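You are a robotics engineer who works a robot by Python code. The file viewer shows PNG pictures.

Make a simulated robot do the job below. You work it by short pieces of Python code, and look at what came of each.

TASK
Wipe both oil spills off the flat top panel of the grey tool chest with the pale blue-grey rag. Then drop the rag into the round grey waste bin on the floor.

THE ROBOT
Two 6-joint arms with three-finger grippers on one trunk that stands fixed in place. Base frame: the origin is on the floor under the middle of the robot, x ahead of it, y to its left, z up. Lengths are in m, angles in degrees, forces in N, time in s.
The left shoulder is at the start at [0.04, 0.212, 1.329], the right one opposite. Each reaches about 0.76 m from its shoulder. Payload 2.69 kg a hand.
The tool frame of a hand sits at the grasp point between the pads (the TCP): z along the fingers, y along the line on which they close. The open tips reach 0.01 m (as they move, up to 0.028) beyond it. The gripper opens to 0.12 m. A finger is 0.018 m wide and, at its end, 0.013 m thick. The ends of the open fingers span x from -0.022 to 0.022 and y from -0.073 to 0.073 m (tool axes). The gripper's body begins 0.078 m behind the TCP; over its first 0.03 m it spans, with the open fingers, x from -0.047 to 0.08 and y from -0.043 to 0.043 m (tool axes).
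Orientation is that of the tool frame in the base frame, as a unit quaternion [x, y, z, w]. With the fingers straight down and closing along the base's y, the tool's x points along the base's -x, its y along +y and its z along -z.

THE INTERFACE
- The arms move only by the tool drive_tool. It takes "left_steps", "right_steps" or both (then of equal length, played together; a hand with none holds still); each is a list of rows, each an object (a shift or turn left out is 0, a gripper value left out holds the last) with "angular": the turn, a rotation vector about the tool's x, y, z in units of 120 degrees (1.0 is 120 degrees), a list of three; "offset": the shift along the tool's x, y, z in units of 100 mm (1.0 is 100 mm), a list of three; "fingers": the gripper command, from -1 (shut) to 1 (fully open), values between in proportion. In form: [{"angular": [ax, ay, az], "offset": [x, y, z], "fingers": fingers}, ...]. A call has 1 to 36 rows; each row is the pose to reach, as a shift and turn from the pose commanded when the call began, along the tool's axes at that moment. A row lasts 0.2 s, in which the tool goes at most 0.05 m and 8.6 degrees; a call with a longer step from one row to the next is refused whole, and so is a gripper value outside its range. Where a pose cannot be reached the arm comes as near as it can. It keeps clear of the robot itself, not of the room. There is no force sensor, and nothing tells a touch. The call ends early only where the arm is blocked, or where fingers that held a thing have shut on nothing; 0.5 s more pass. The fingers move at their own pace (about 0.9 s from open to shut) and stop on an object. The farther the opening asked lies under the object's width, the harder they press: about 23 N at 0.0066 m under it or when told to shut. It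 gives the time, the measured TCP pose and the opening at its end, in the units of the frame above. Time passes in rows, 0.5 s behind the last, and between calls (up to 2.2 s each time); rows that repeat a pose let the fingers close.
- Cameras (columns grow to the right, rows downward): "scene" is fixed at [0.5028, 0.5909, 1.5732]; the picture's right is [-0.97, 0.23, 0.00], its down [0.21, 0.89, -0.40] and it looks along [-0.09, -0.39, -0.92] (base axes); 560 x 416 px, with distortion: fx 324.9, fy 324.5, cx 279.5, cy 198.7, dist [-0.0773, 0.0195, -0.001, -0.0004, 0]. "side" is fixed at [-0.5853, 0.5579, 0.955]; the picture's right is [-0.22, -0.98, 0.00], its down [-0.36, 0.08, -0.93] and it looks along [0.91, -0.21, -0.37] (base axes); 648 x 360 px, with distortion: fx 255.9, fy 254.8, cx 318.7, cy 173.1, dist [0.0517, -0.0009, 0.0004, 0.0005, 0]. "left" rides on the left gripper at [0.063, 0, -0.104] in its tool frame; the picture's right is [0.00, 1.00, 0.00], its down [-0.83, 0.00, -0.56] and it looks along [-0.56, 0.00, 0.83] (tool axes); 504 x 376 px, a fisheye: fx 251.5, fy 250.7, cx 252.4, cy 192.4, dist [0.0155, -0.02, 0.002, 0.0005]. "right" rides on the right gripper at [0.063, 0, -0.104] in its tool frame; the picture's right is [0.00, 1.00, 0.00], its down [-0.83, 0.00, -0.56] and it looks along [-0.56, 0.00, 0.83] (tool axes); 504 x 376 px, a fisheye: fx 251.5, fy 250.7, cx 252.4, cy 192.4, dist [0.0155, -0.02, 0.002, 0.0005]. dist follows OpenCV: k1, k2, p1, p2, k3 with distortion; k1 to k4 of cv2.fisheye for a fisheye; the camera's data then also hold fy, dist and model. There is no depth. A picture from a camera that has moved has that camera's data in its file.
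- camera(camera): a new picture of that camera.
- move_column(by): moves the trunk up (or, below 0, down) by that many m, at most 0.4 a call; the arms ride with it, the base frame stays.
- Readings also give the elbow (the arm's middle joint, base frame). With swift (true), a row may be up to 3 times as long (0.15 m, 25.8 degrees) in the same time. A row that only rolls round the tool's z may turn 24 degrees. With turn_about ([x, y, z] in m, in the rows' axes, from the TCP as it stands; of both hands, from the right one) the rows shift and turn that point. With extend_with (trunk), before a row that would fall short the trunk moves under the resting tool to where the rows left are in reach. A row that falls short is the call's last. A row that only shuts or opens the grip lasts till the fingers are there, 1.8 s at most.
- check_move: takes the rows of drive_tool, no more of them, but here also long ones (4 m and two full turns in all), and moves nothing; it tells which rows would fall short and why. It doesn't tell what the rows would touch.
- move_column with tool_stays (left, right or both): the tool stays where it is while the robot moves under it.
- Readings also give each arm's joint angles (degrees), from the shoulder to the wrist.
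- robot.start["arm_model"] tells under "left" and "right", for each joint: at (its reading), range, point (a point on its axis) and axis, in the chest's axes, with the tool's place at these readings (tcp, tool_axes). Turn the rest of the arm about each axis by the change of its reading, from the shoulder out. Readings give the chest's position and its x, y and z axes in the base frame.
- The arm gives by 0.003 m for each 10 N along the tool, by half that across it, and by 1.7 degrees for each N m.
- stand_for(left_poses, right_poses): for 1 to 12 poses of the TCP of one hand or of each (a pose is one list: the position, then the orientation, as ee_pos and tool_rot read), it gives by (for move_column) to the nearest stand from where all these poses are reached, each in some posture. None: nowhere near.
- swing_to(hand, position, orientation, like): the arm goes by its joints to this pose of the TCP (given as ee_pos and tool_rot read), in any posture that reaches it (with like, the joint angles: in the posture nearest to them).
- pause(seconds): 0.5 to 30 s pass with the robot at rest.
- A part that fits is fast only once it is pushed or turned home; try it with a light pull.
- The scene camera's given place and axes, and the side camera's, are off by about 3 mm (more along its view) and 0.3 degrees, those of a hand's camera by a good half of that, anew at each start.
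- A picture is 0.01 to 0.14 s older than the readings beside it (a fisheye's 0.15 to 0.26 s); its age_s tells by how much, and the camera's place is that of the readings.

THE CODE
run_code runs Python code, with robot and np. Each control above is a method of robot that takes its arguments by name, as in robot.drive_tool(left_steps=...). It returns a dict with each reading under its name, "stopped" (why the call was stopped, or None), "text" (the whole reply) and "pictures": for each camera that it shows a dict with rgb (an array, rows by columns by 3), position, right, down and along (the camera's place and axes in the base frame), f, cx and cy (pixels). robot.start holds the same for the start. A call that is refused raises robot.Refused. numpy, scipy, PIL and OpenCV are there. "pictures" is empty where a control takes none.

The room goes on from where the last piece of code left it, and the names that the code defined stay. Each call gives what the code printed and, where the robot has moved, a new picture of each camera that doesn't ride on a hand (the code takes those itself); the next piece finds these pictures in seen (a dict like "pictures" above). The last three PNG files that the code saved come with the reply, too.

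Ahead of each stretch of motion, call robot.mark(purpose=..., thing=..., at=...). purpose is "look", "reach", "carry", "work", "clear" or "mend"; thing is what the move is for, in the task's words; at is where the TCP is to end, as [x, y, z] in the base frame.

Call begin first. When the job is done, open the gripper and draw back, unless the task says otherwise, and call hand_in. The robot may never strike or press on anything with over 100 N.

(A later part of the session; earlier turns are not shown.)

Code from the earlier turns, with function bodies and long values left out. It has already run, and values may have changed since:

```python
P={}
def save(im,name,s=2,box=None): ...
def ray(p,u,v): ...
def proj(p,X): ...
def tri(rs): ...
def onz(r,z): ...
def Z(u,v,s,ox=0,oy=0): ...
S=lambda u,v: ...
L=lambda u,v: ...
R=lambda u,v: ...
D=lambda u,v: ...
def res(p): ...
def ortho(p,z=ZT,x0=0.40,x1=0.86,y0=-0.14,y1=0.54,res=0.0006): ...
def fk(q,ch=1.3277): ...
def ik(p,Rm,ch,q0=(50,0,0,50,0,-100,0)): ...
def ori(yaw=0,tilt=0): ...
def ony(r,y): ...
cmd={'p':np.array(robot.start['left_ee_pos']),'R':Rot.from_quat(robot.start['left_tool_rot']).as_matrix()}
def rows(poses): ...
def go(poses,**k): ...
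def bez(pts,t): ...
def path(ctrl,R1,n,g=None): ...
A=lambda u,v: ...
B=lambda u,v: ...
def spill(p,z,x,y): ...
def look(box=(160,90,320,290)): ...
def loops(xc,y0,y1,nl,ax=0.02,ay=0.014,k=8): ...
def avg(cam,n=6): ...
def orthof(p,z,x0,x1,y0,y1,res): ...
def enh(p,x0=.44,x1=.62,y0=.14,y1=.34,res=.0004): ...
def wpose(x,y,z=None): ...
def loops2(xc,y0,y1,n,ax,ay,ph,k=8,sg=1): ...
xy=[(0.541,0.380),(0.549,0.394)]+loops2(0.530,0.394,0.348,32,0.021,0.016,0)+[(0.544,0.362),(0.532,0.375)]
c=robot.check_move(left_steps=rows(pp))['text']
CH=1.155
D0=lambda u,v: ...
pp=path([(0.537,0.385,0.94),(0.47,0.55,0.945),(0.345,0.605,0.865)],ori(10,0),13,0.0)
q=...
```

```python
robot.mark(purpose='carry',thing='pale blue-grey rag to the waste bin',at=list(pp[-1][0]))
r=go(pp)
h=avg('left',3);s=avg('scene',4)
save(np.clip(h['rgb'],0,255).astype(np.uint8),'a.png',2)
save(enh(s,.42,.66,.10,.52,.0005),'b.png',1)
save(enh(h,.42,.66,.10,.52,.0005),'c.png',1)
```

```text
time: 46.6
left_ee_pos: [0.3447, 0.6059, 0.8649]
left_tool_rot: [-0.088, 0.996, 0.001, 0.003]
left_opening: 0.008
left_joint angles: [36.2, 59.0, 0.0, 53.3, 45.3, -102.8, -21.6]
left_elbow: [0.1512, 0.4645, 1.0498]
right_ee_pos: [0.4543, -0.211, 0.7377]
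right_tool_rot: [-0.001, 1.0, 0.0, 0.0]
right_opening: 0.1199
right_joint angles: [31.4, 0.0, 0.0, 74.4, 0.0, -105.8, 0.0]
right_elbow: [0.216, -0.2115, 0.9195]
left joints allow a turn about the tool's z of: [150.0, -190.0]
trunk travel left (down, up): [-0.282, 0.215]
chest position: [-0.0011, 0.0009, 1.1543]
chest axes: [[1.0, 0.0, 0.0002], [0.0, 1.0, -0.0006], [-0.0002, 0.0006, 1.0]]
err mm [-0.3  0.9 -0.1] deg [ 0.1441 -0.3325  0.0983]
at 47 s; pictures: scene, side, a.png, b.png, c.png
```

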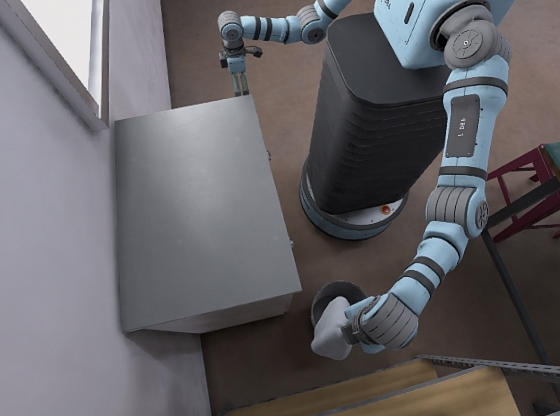

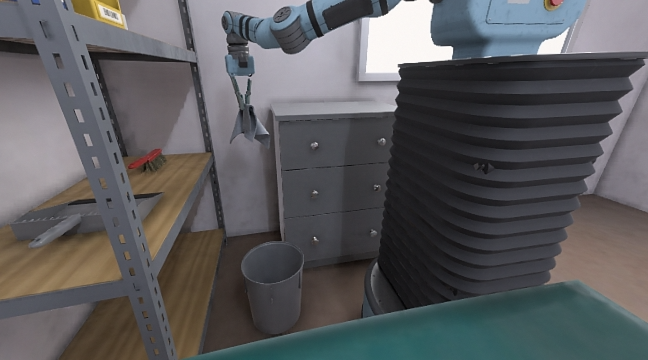

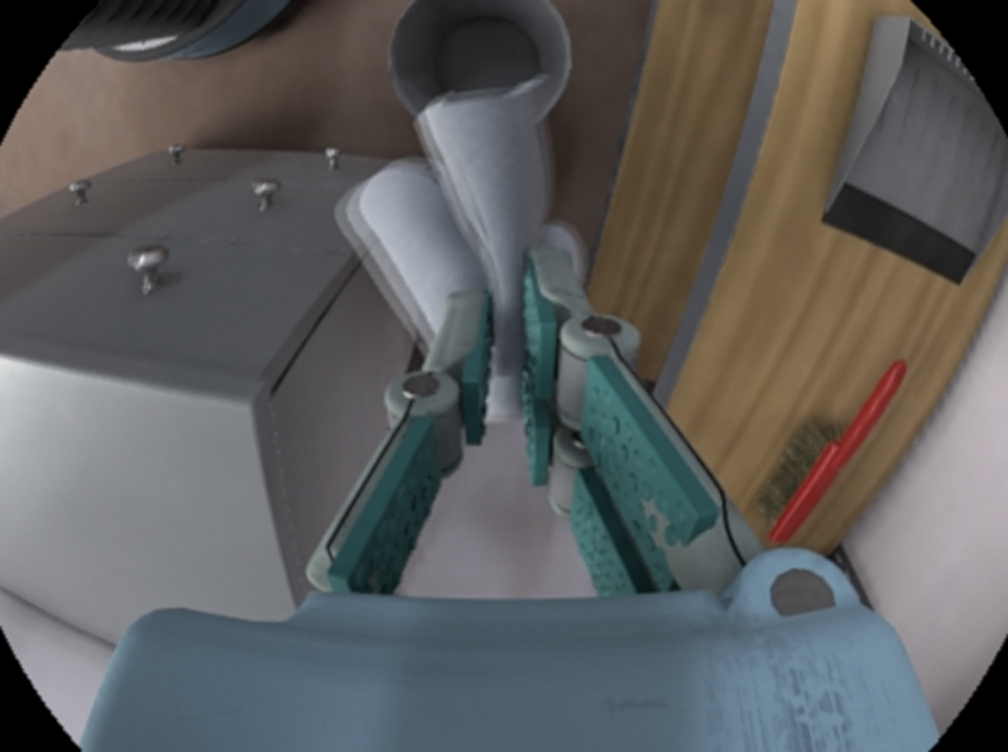

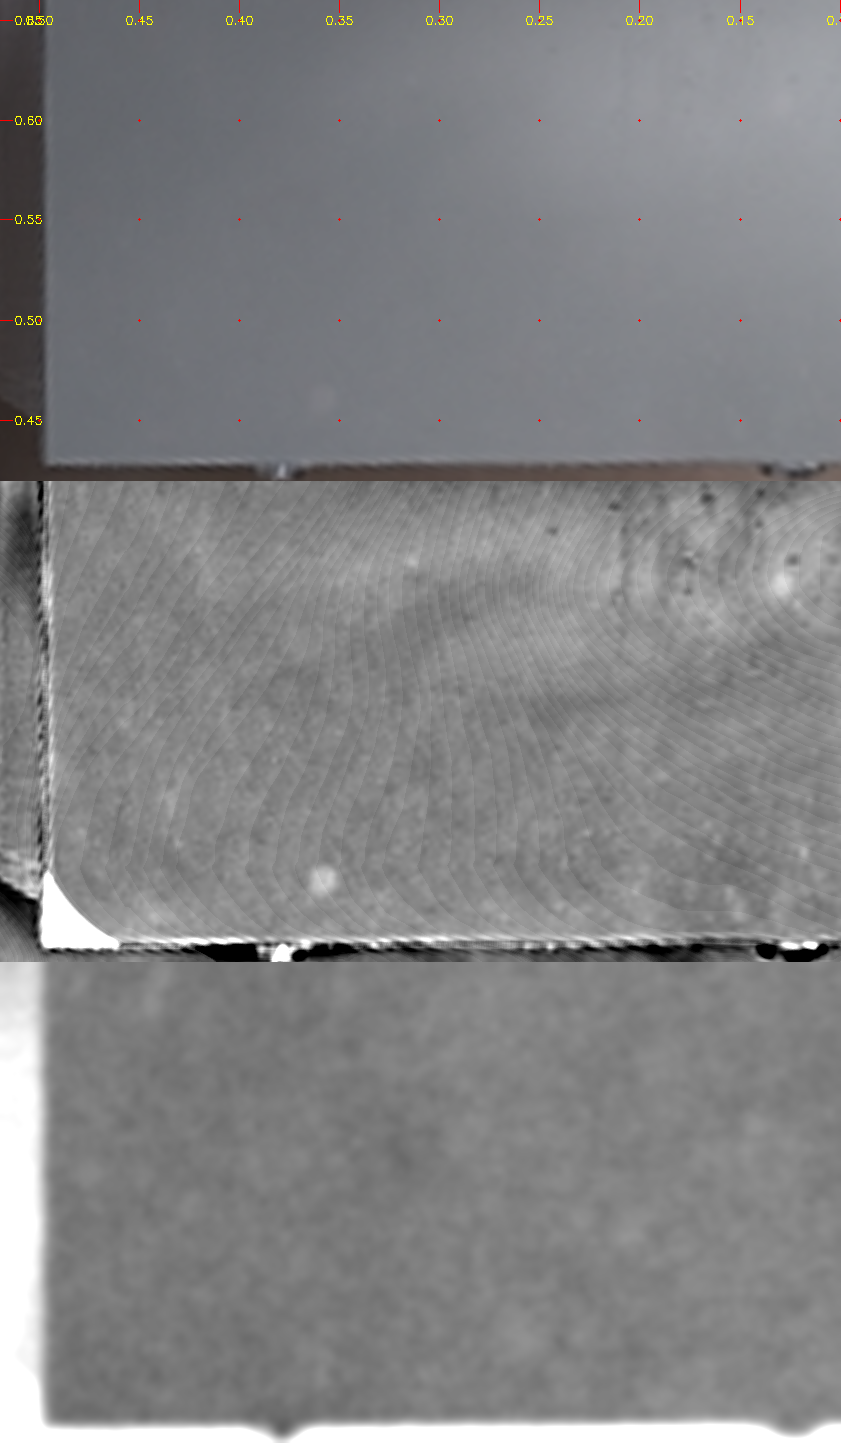

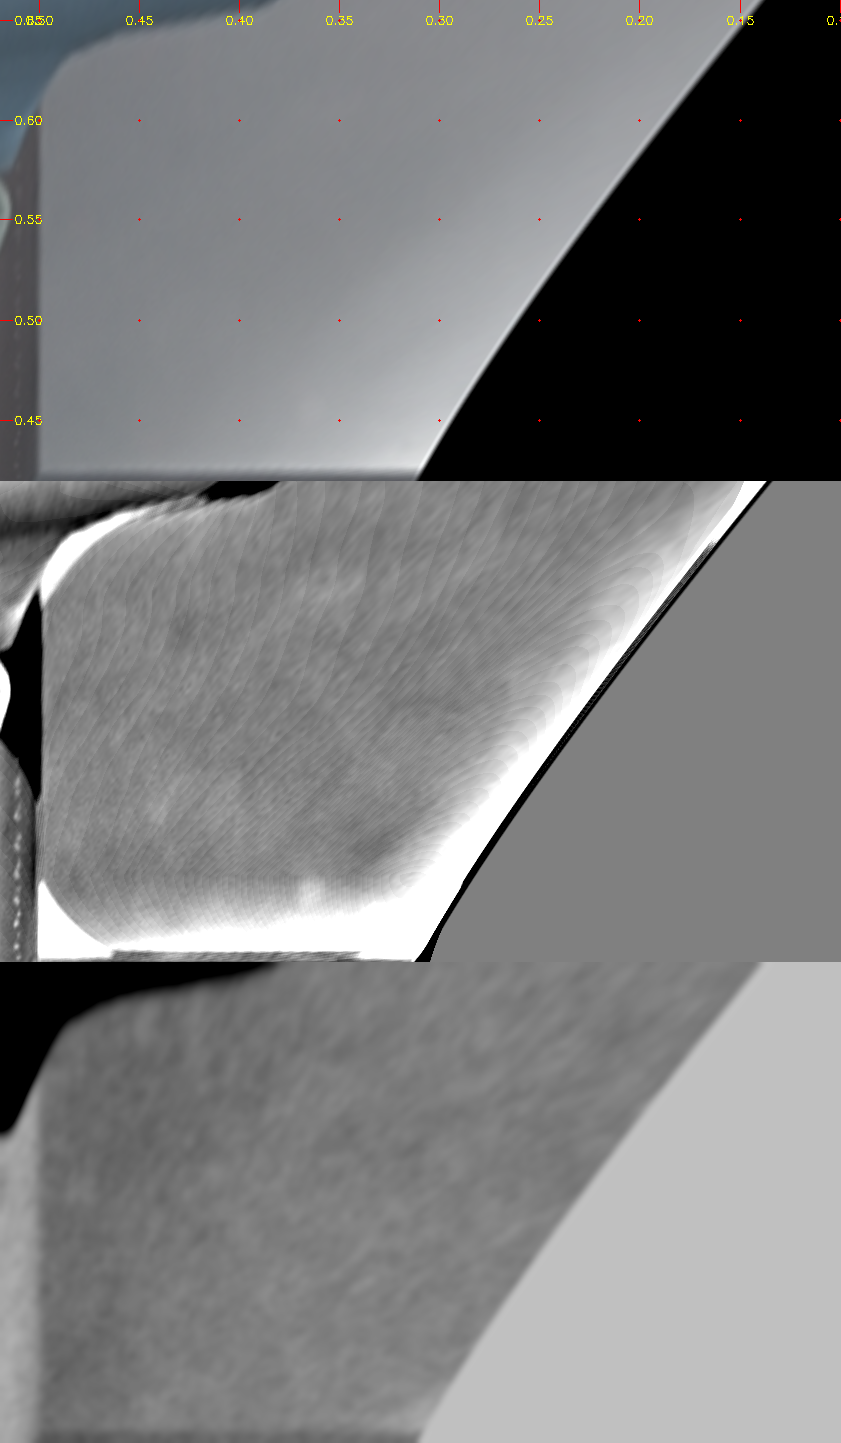

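```python
s=robot.camera(camera='scene')['pictures']['scene'];d=robot.camera(camera='side')['pictures']['side'];h=robot.camera(camera='left')['pictures']['left']
save(s['rgb'],'a.png',7,(290,260,430,380));save(d['rgb'],'b.png',7,(190,60,310,170))
for uv in [(311,346),(341,359),(340,296),(316,325)]:
    print([onz(ray(s,*uv),z)-cmd['p'] for z in (0.70,0.76)])
def onx(r,x): o,dd=r;return o+dd*(x-o[0])/dd[0]
for uv in [(230,143),(269,147),(250,141)]: print(onx(ray(d,*uv),0.37)-cmd['p'])
print(onz(ray(h,*Z(485,92,2)),0.83)-cmd['p'])
print([onz(ray(h,*Z(*uv,2)),0.267) for uv in [(390,55),(571,50)]])
```

```text
[array([ 0.0854,  0.02  , -0.165 ]), array([ 0.0904,  0.0177, -0.105 ])]
[array([ 0.0214,  0.0664, -0.165 ]), array([ 0.0307,  0.0609, -0.105 ])]
[array([-0.0202, -0.0802, -0.165 ]), array([-0.008 , -0.0756, -0.105 ])]
[array([ 0.0601, -0.0253, -0.165 ]), array([ 0.0668, -0.0245, -0.105 ])]
[ 0.025   0.0648 -0.1507]
[ 0.025  -0.0718 -0.1739]
[ 0.025  -0.0052 -0.147 ]
[-0.0622 -0.0154 -0.035 ]
[array([0.2539, 0.4368, 0.267 ]), array([0.2122, 0.6698, 0.267 ])]
at 49 s; pictures: a.png, b.png
```

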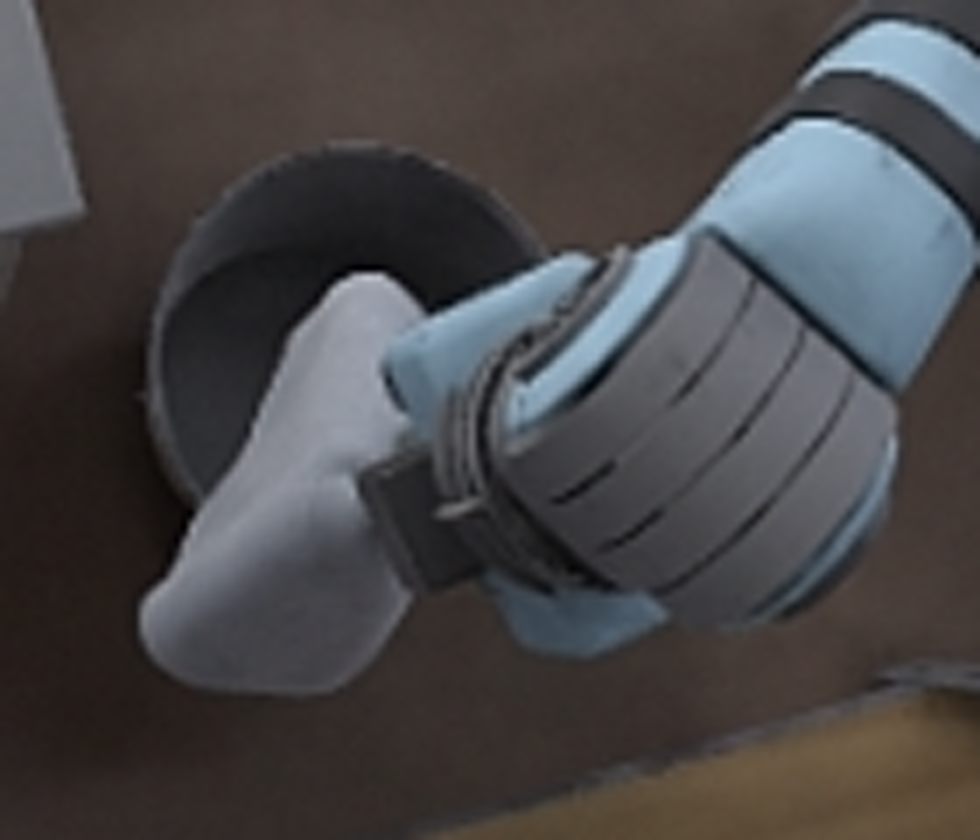

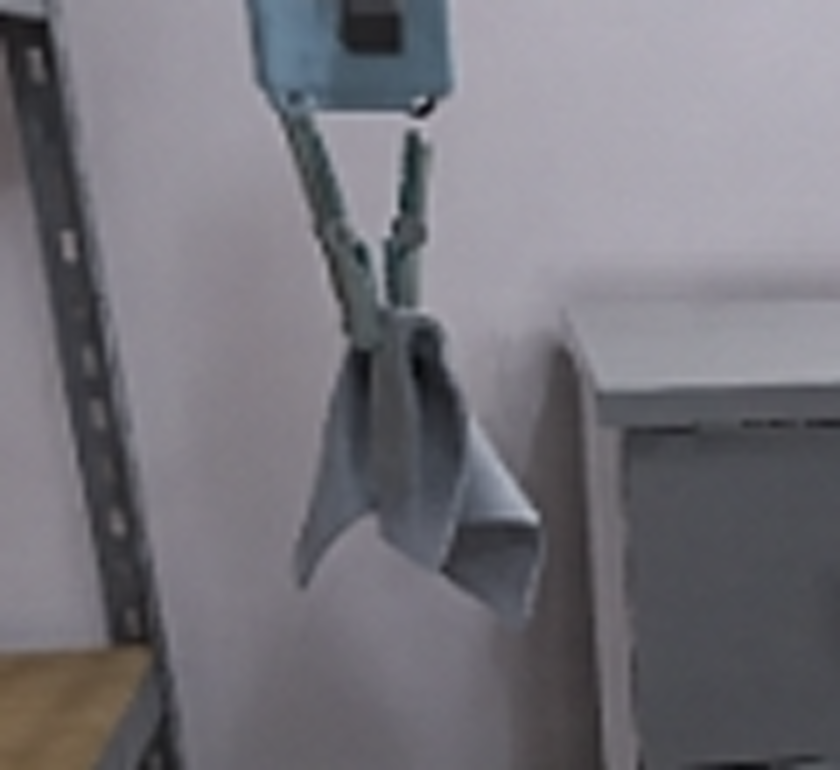

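```python
pp=path([(0.25,0.59,0.77),(0.232,0.556,0.60)],ori(10,0),10,0.0)
c=robot.check_move(left_steps=rows(pp))['text'];print(c)
if c.startswith('every'):
    robot.mark(purpose='carry',thing='pale blue-grey rag into the waste bin',at=[0.232,0.556,0.39])
    r=go(pp)
    if np.linalg.norm(np.array(r['left_ee_pos'])-pp[-1][0])<0.006 and r['left_opening']>0.005:
        r=robot.move_column(by=-0.21);print(r['text']);cmd['p']=cmd['p']+[0,0,-0.21]
    save(robot.camera(camera='left')['pictures']['left']['rgb'],'a.png',2)
    save(robot.camera(camera='side')['pictures']['side']['rgb'],'b.png',5,(200,160,350,345))
```

```text
every row is in reach
time: 53.6
left_ee_pos: [0.2313, 0.5568, 0.5986]
left_tool_rot: [-0.088, 0.996, -0.001, 0.001]
left_opening: 0.008
left_joint angles: [3.8, 44.8, 0.0, 42.2, 53.5, -61.3, -26.5]
left_elbow: [0.0809, 0.4187, 0.9489]
right_ee_pos: [0.4545, -0.2111, 0.7373]
right_tool_rot: [-0.001, 1.0, 0.0, 0.0]
right_opening: 0.1199
right_joint angles: [31.3, 0.0, 0.0, 74.4, 0.0, -105.8, 0.0]
right_elbow: [0.216, -0.2115, 0.9195]
left joints allow a turn about the tool's z of: [140.0, -200.0]
trunk travel left (down, up): [-0.282, 0.215]
chest position: [-0.0007, 0.0005, 1.1543]
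chest axes: [[1.0, 0.0, -0.0003], [0.0, 1.0, -0.0002], [0.0003, 0.0002, 1.0]]
err mm [-0.7  0.8 -1.4] deg [-0.1042 -0.1242  0.0983]
time: 56.7
left_ee_pos: [0.2302, 0.5567, 0.389]
left_tool_rot: [-0.088, 0.996, 0.001, 0.0]
left_opening: 0.008
left_joint angles: [4.2, 44.7, 0.0, 41.7, 53.2, -61.1, -26.7]
left_elbow: [0.0837, 0.4174, 0.7391]
right_ee_pos: [0.4536, -0.2127, 0.5264]
right_tool_rot: [-0.001, 1.0, 0.0, 0.0]
right_opening: 0.1199
right_joint angles: [31.5, 0.0, 0.0, 74.3, 0.0, -105.8, 0.0]
right_elbow: [0.2173, -0.2125, 0.7092]
trunk travel left (down, up): [-0.072, 0.425]
chest position: [0.0009, -0.0006, 0.9447]
chest axes: [[1.0, 0.0, -0.0002], [0.0, 1.0, -0.0002], [0.0002, 0.0002, 1.0]]
at 57 s; pictures: scene, side, a.png, b.png
```

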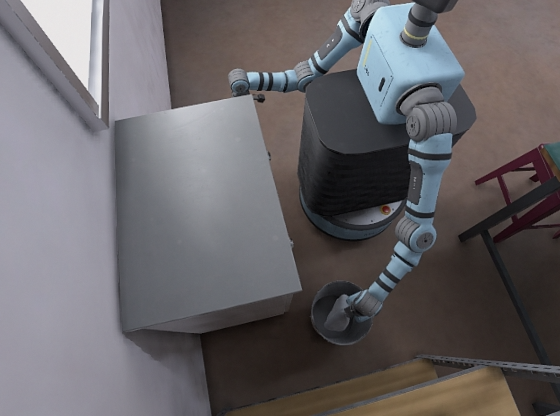

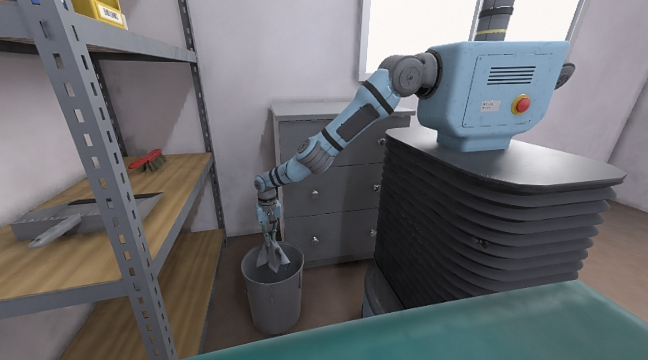

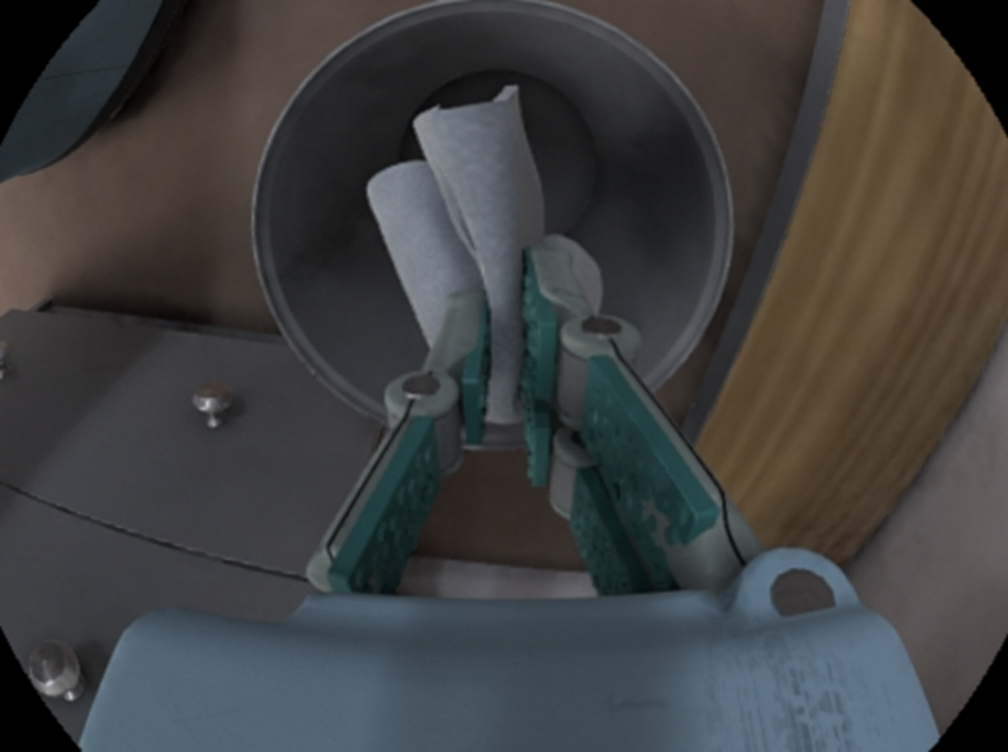

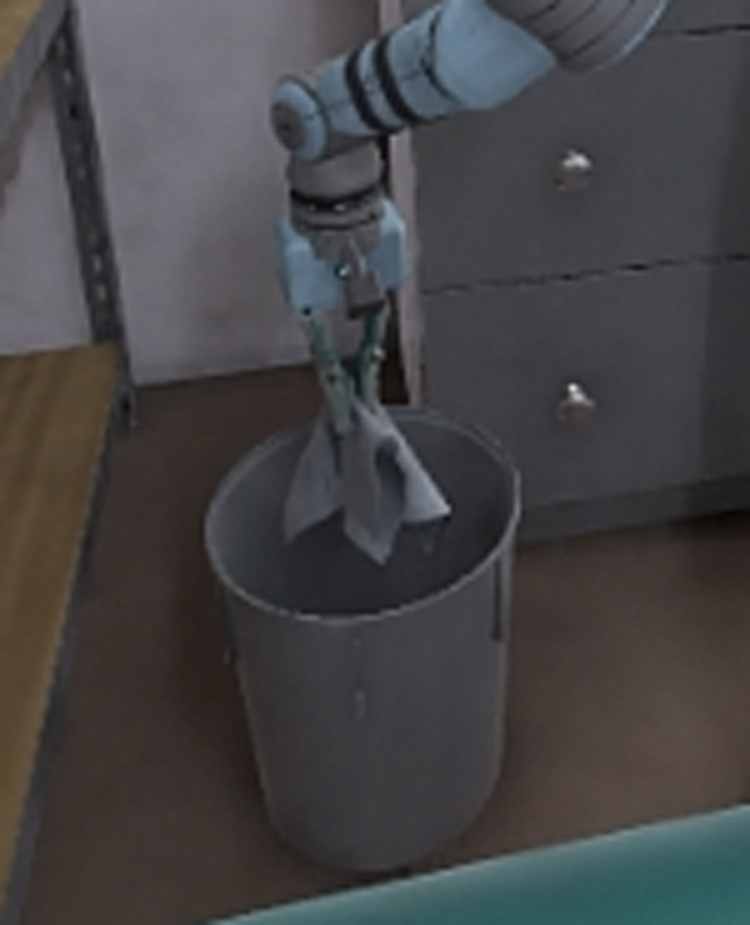

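```python
pp=[(cmd['p'].copy(),cmd['R'],0.12)]+path([(0.232,0.556,0.47),(0.25,0.49,0.55)],ori(10,0),6,0.12)
c=robot.check_move(left_steps=rows(pp))['text'];print(c)
if c.startswith('every'):
    robot.mark(purpose='clear',thing='pale blue-grey rag, dropped into the waste bin',at=[0.25,0.49,0.55])
    r=go(pp)
    save(robot.camera(camera='left')['pictures']['left']['rgb'],'a.png',2)
    s=avg('scene',4);save(np.clip(s['rgb'],0,255).astype(np.uint8),'b.png',4,(90,70,390,370))
    save(enh(s,.42,.86,-.11,.51,.001),'c.png',1)
```

```text
every row is in reach
time: 60.4
left_ee_pos: [0.2489, 0.4904, 0.5478]
left_tool_rot: [-0.089, 0.996, 0.003, 0.002]
left_opening: 0.12
left_joint angles: [-29.0, 79.0, 0.0, 99.2, 73.8, -63.0, 20.5]
left_elbow: [0.0364, 0.5005, 0.8831]
right_ee_pos: [0.4545, -0.2118, 0.5264]
right_tool_rot: [-0.001, 1.0, 0.0, 0.0]
right_opening: 0.1199
right_joint angles: [31.5, 0.0, 0.0, 74.2, 0.0, -105.6, 0.0]
right_elbow: [0.2173, -0.2125, 0.7092]
left joints allow a turn about the tool's z of: [190.0, -150.0]
trunk travel left (down, up): [-0.072, 0.425]
chest position: [0.0009, -0.0006, 0.9447]
chest axes: [[1.0, 0.0, -0.0002], [0.0, 1.0, -0.0002], [0.0002, 0.0002, 1.0]]
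err mm [-1.1  0.4 -2.2] deg [ 0.3625 -0.1984  0.2125]
at 60 s; pictures: scene, side, a.png, b.png, c.png
```

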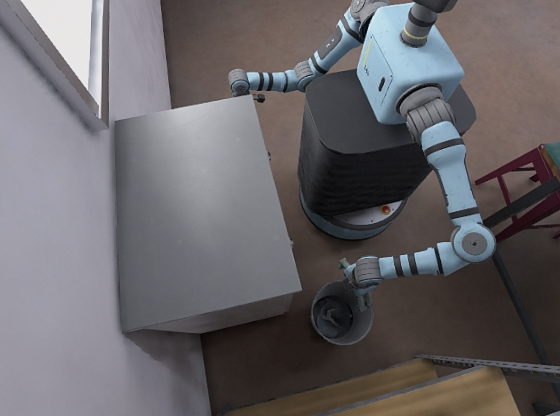

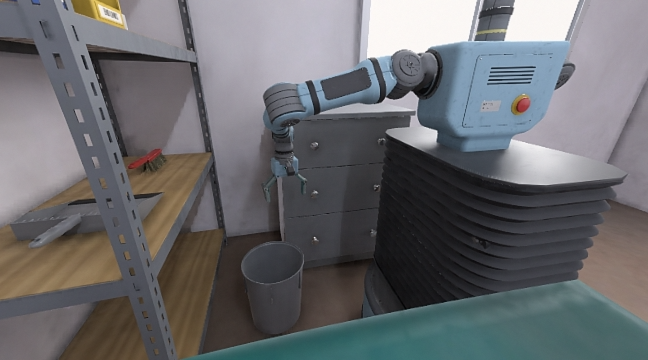

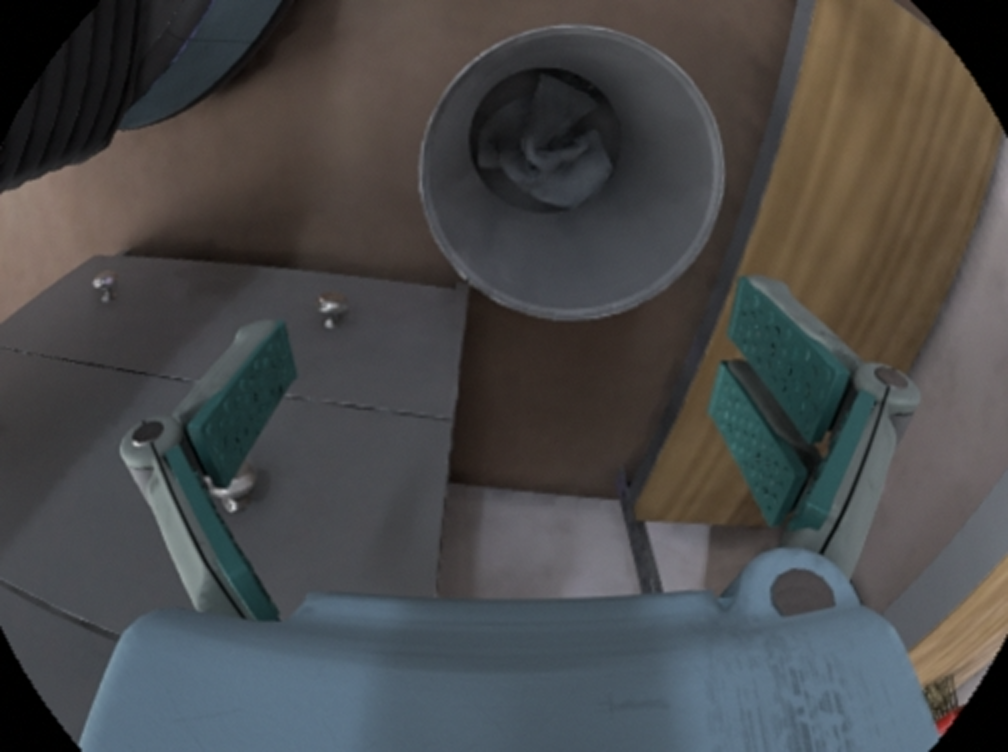

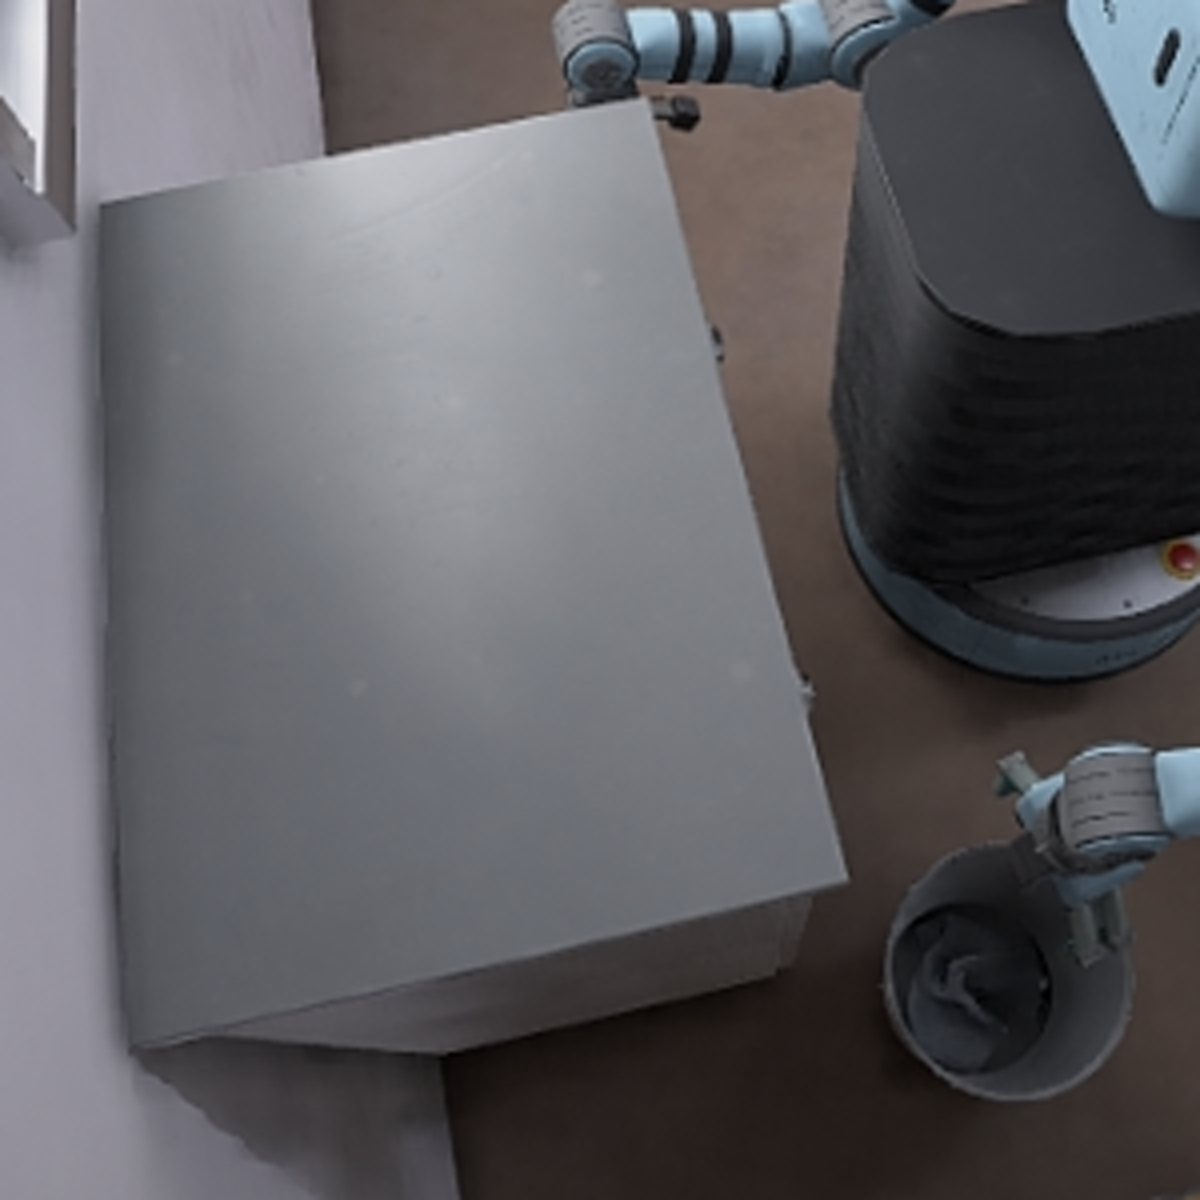

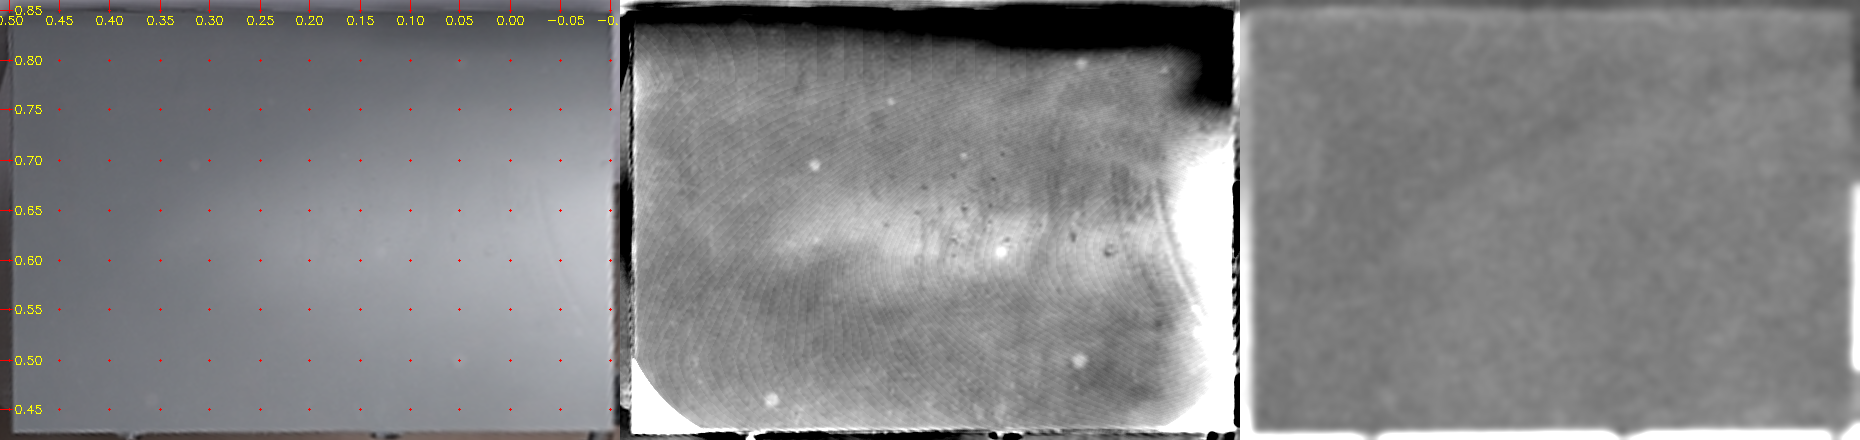

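Request:
hand_in()

```text
Handed in.
```

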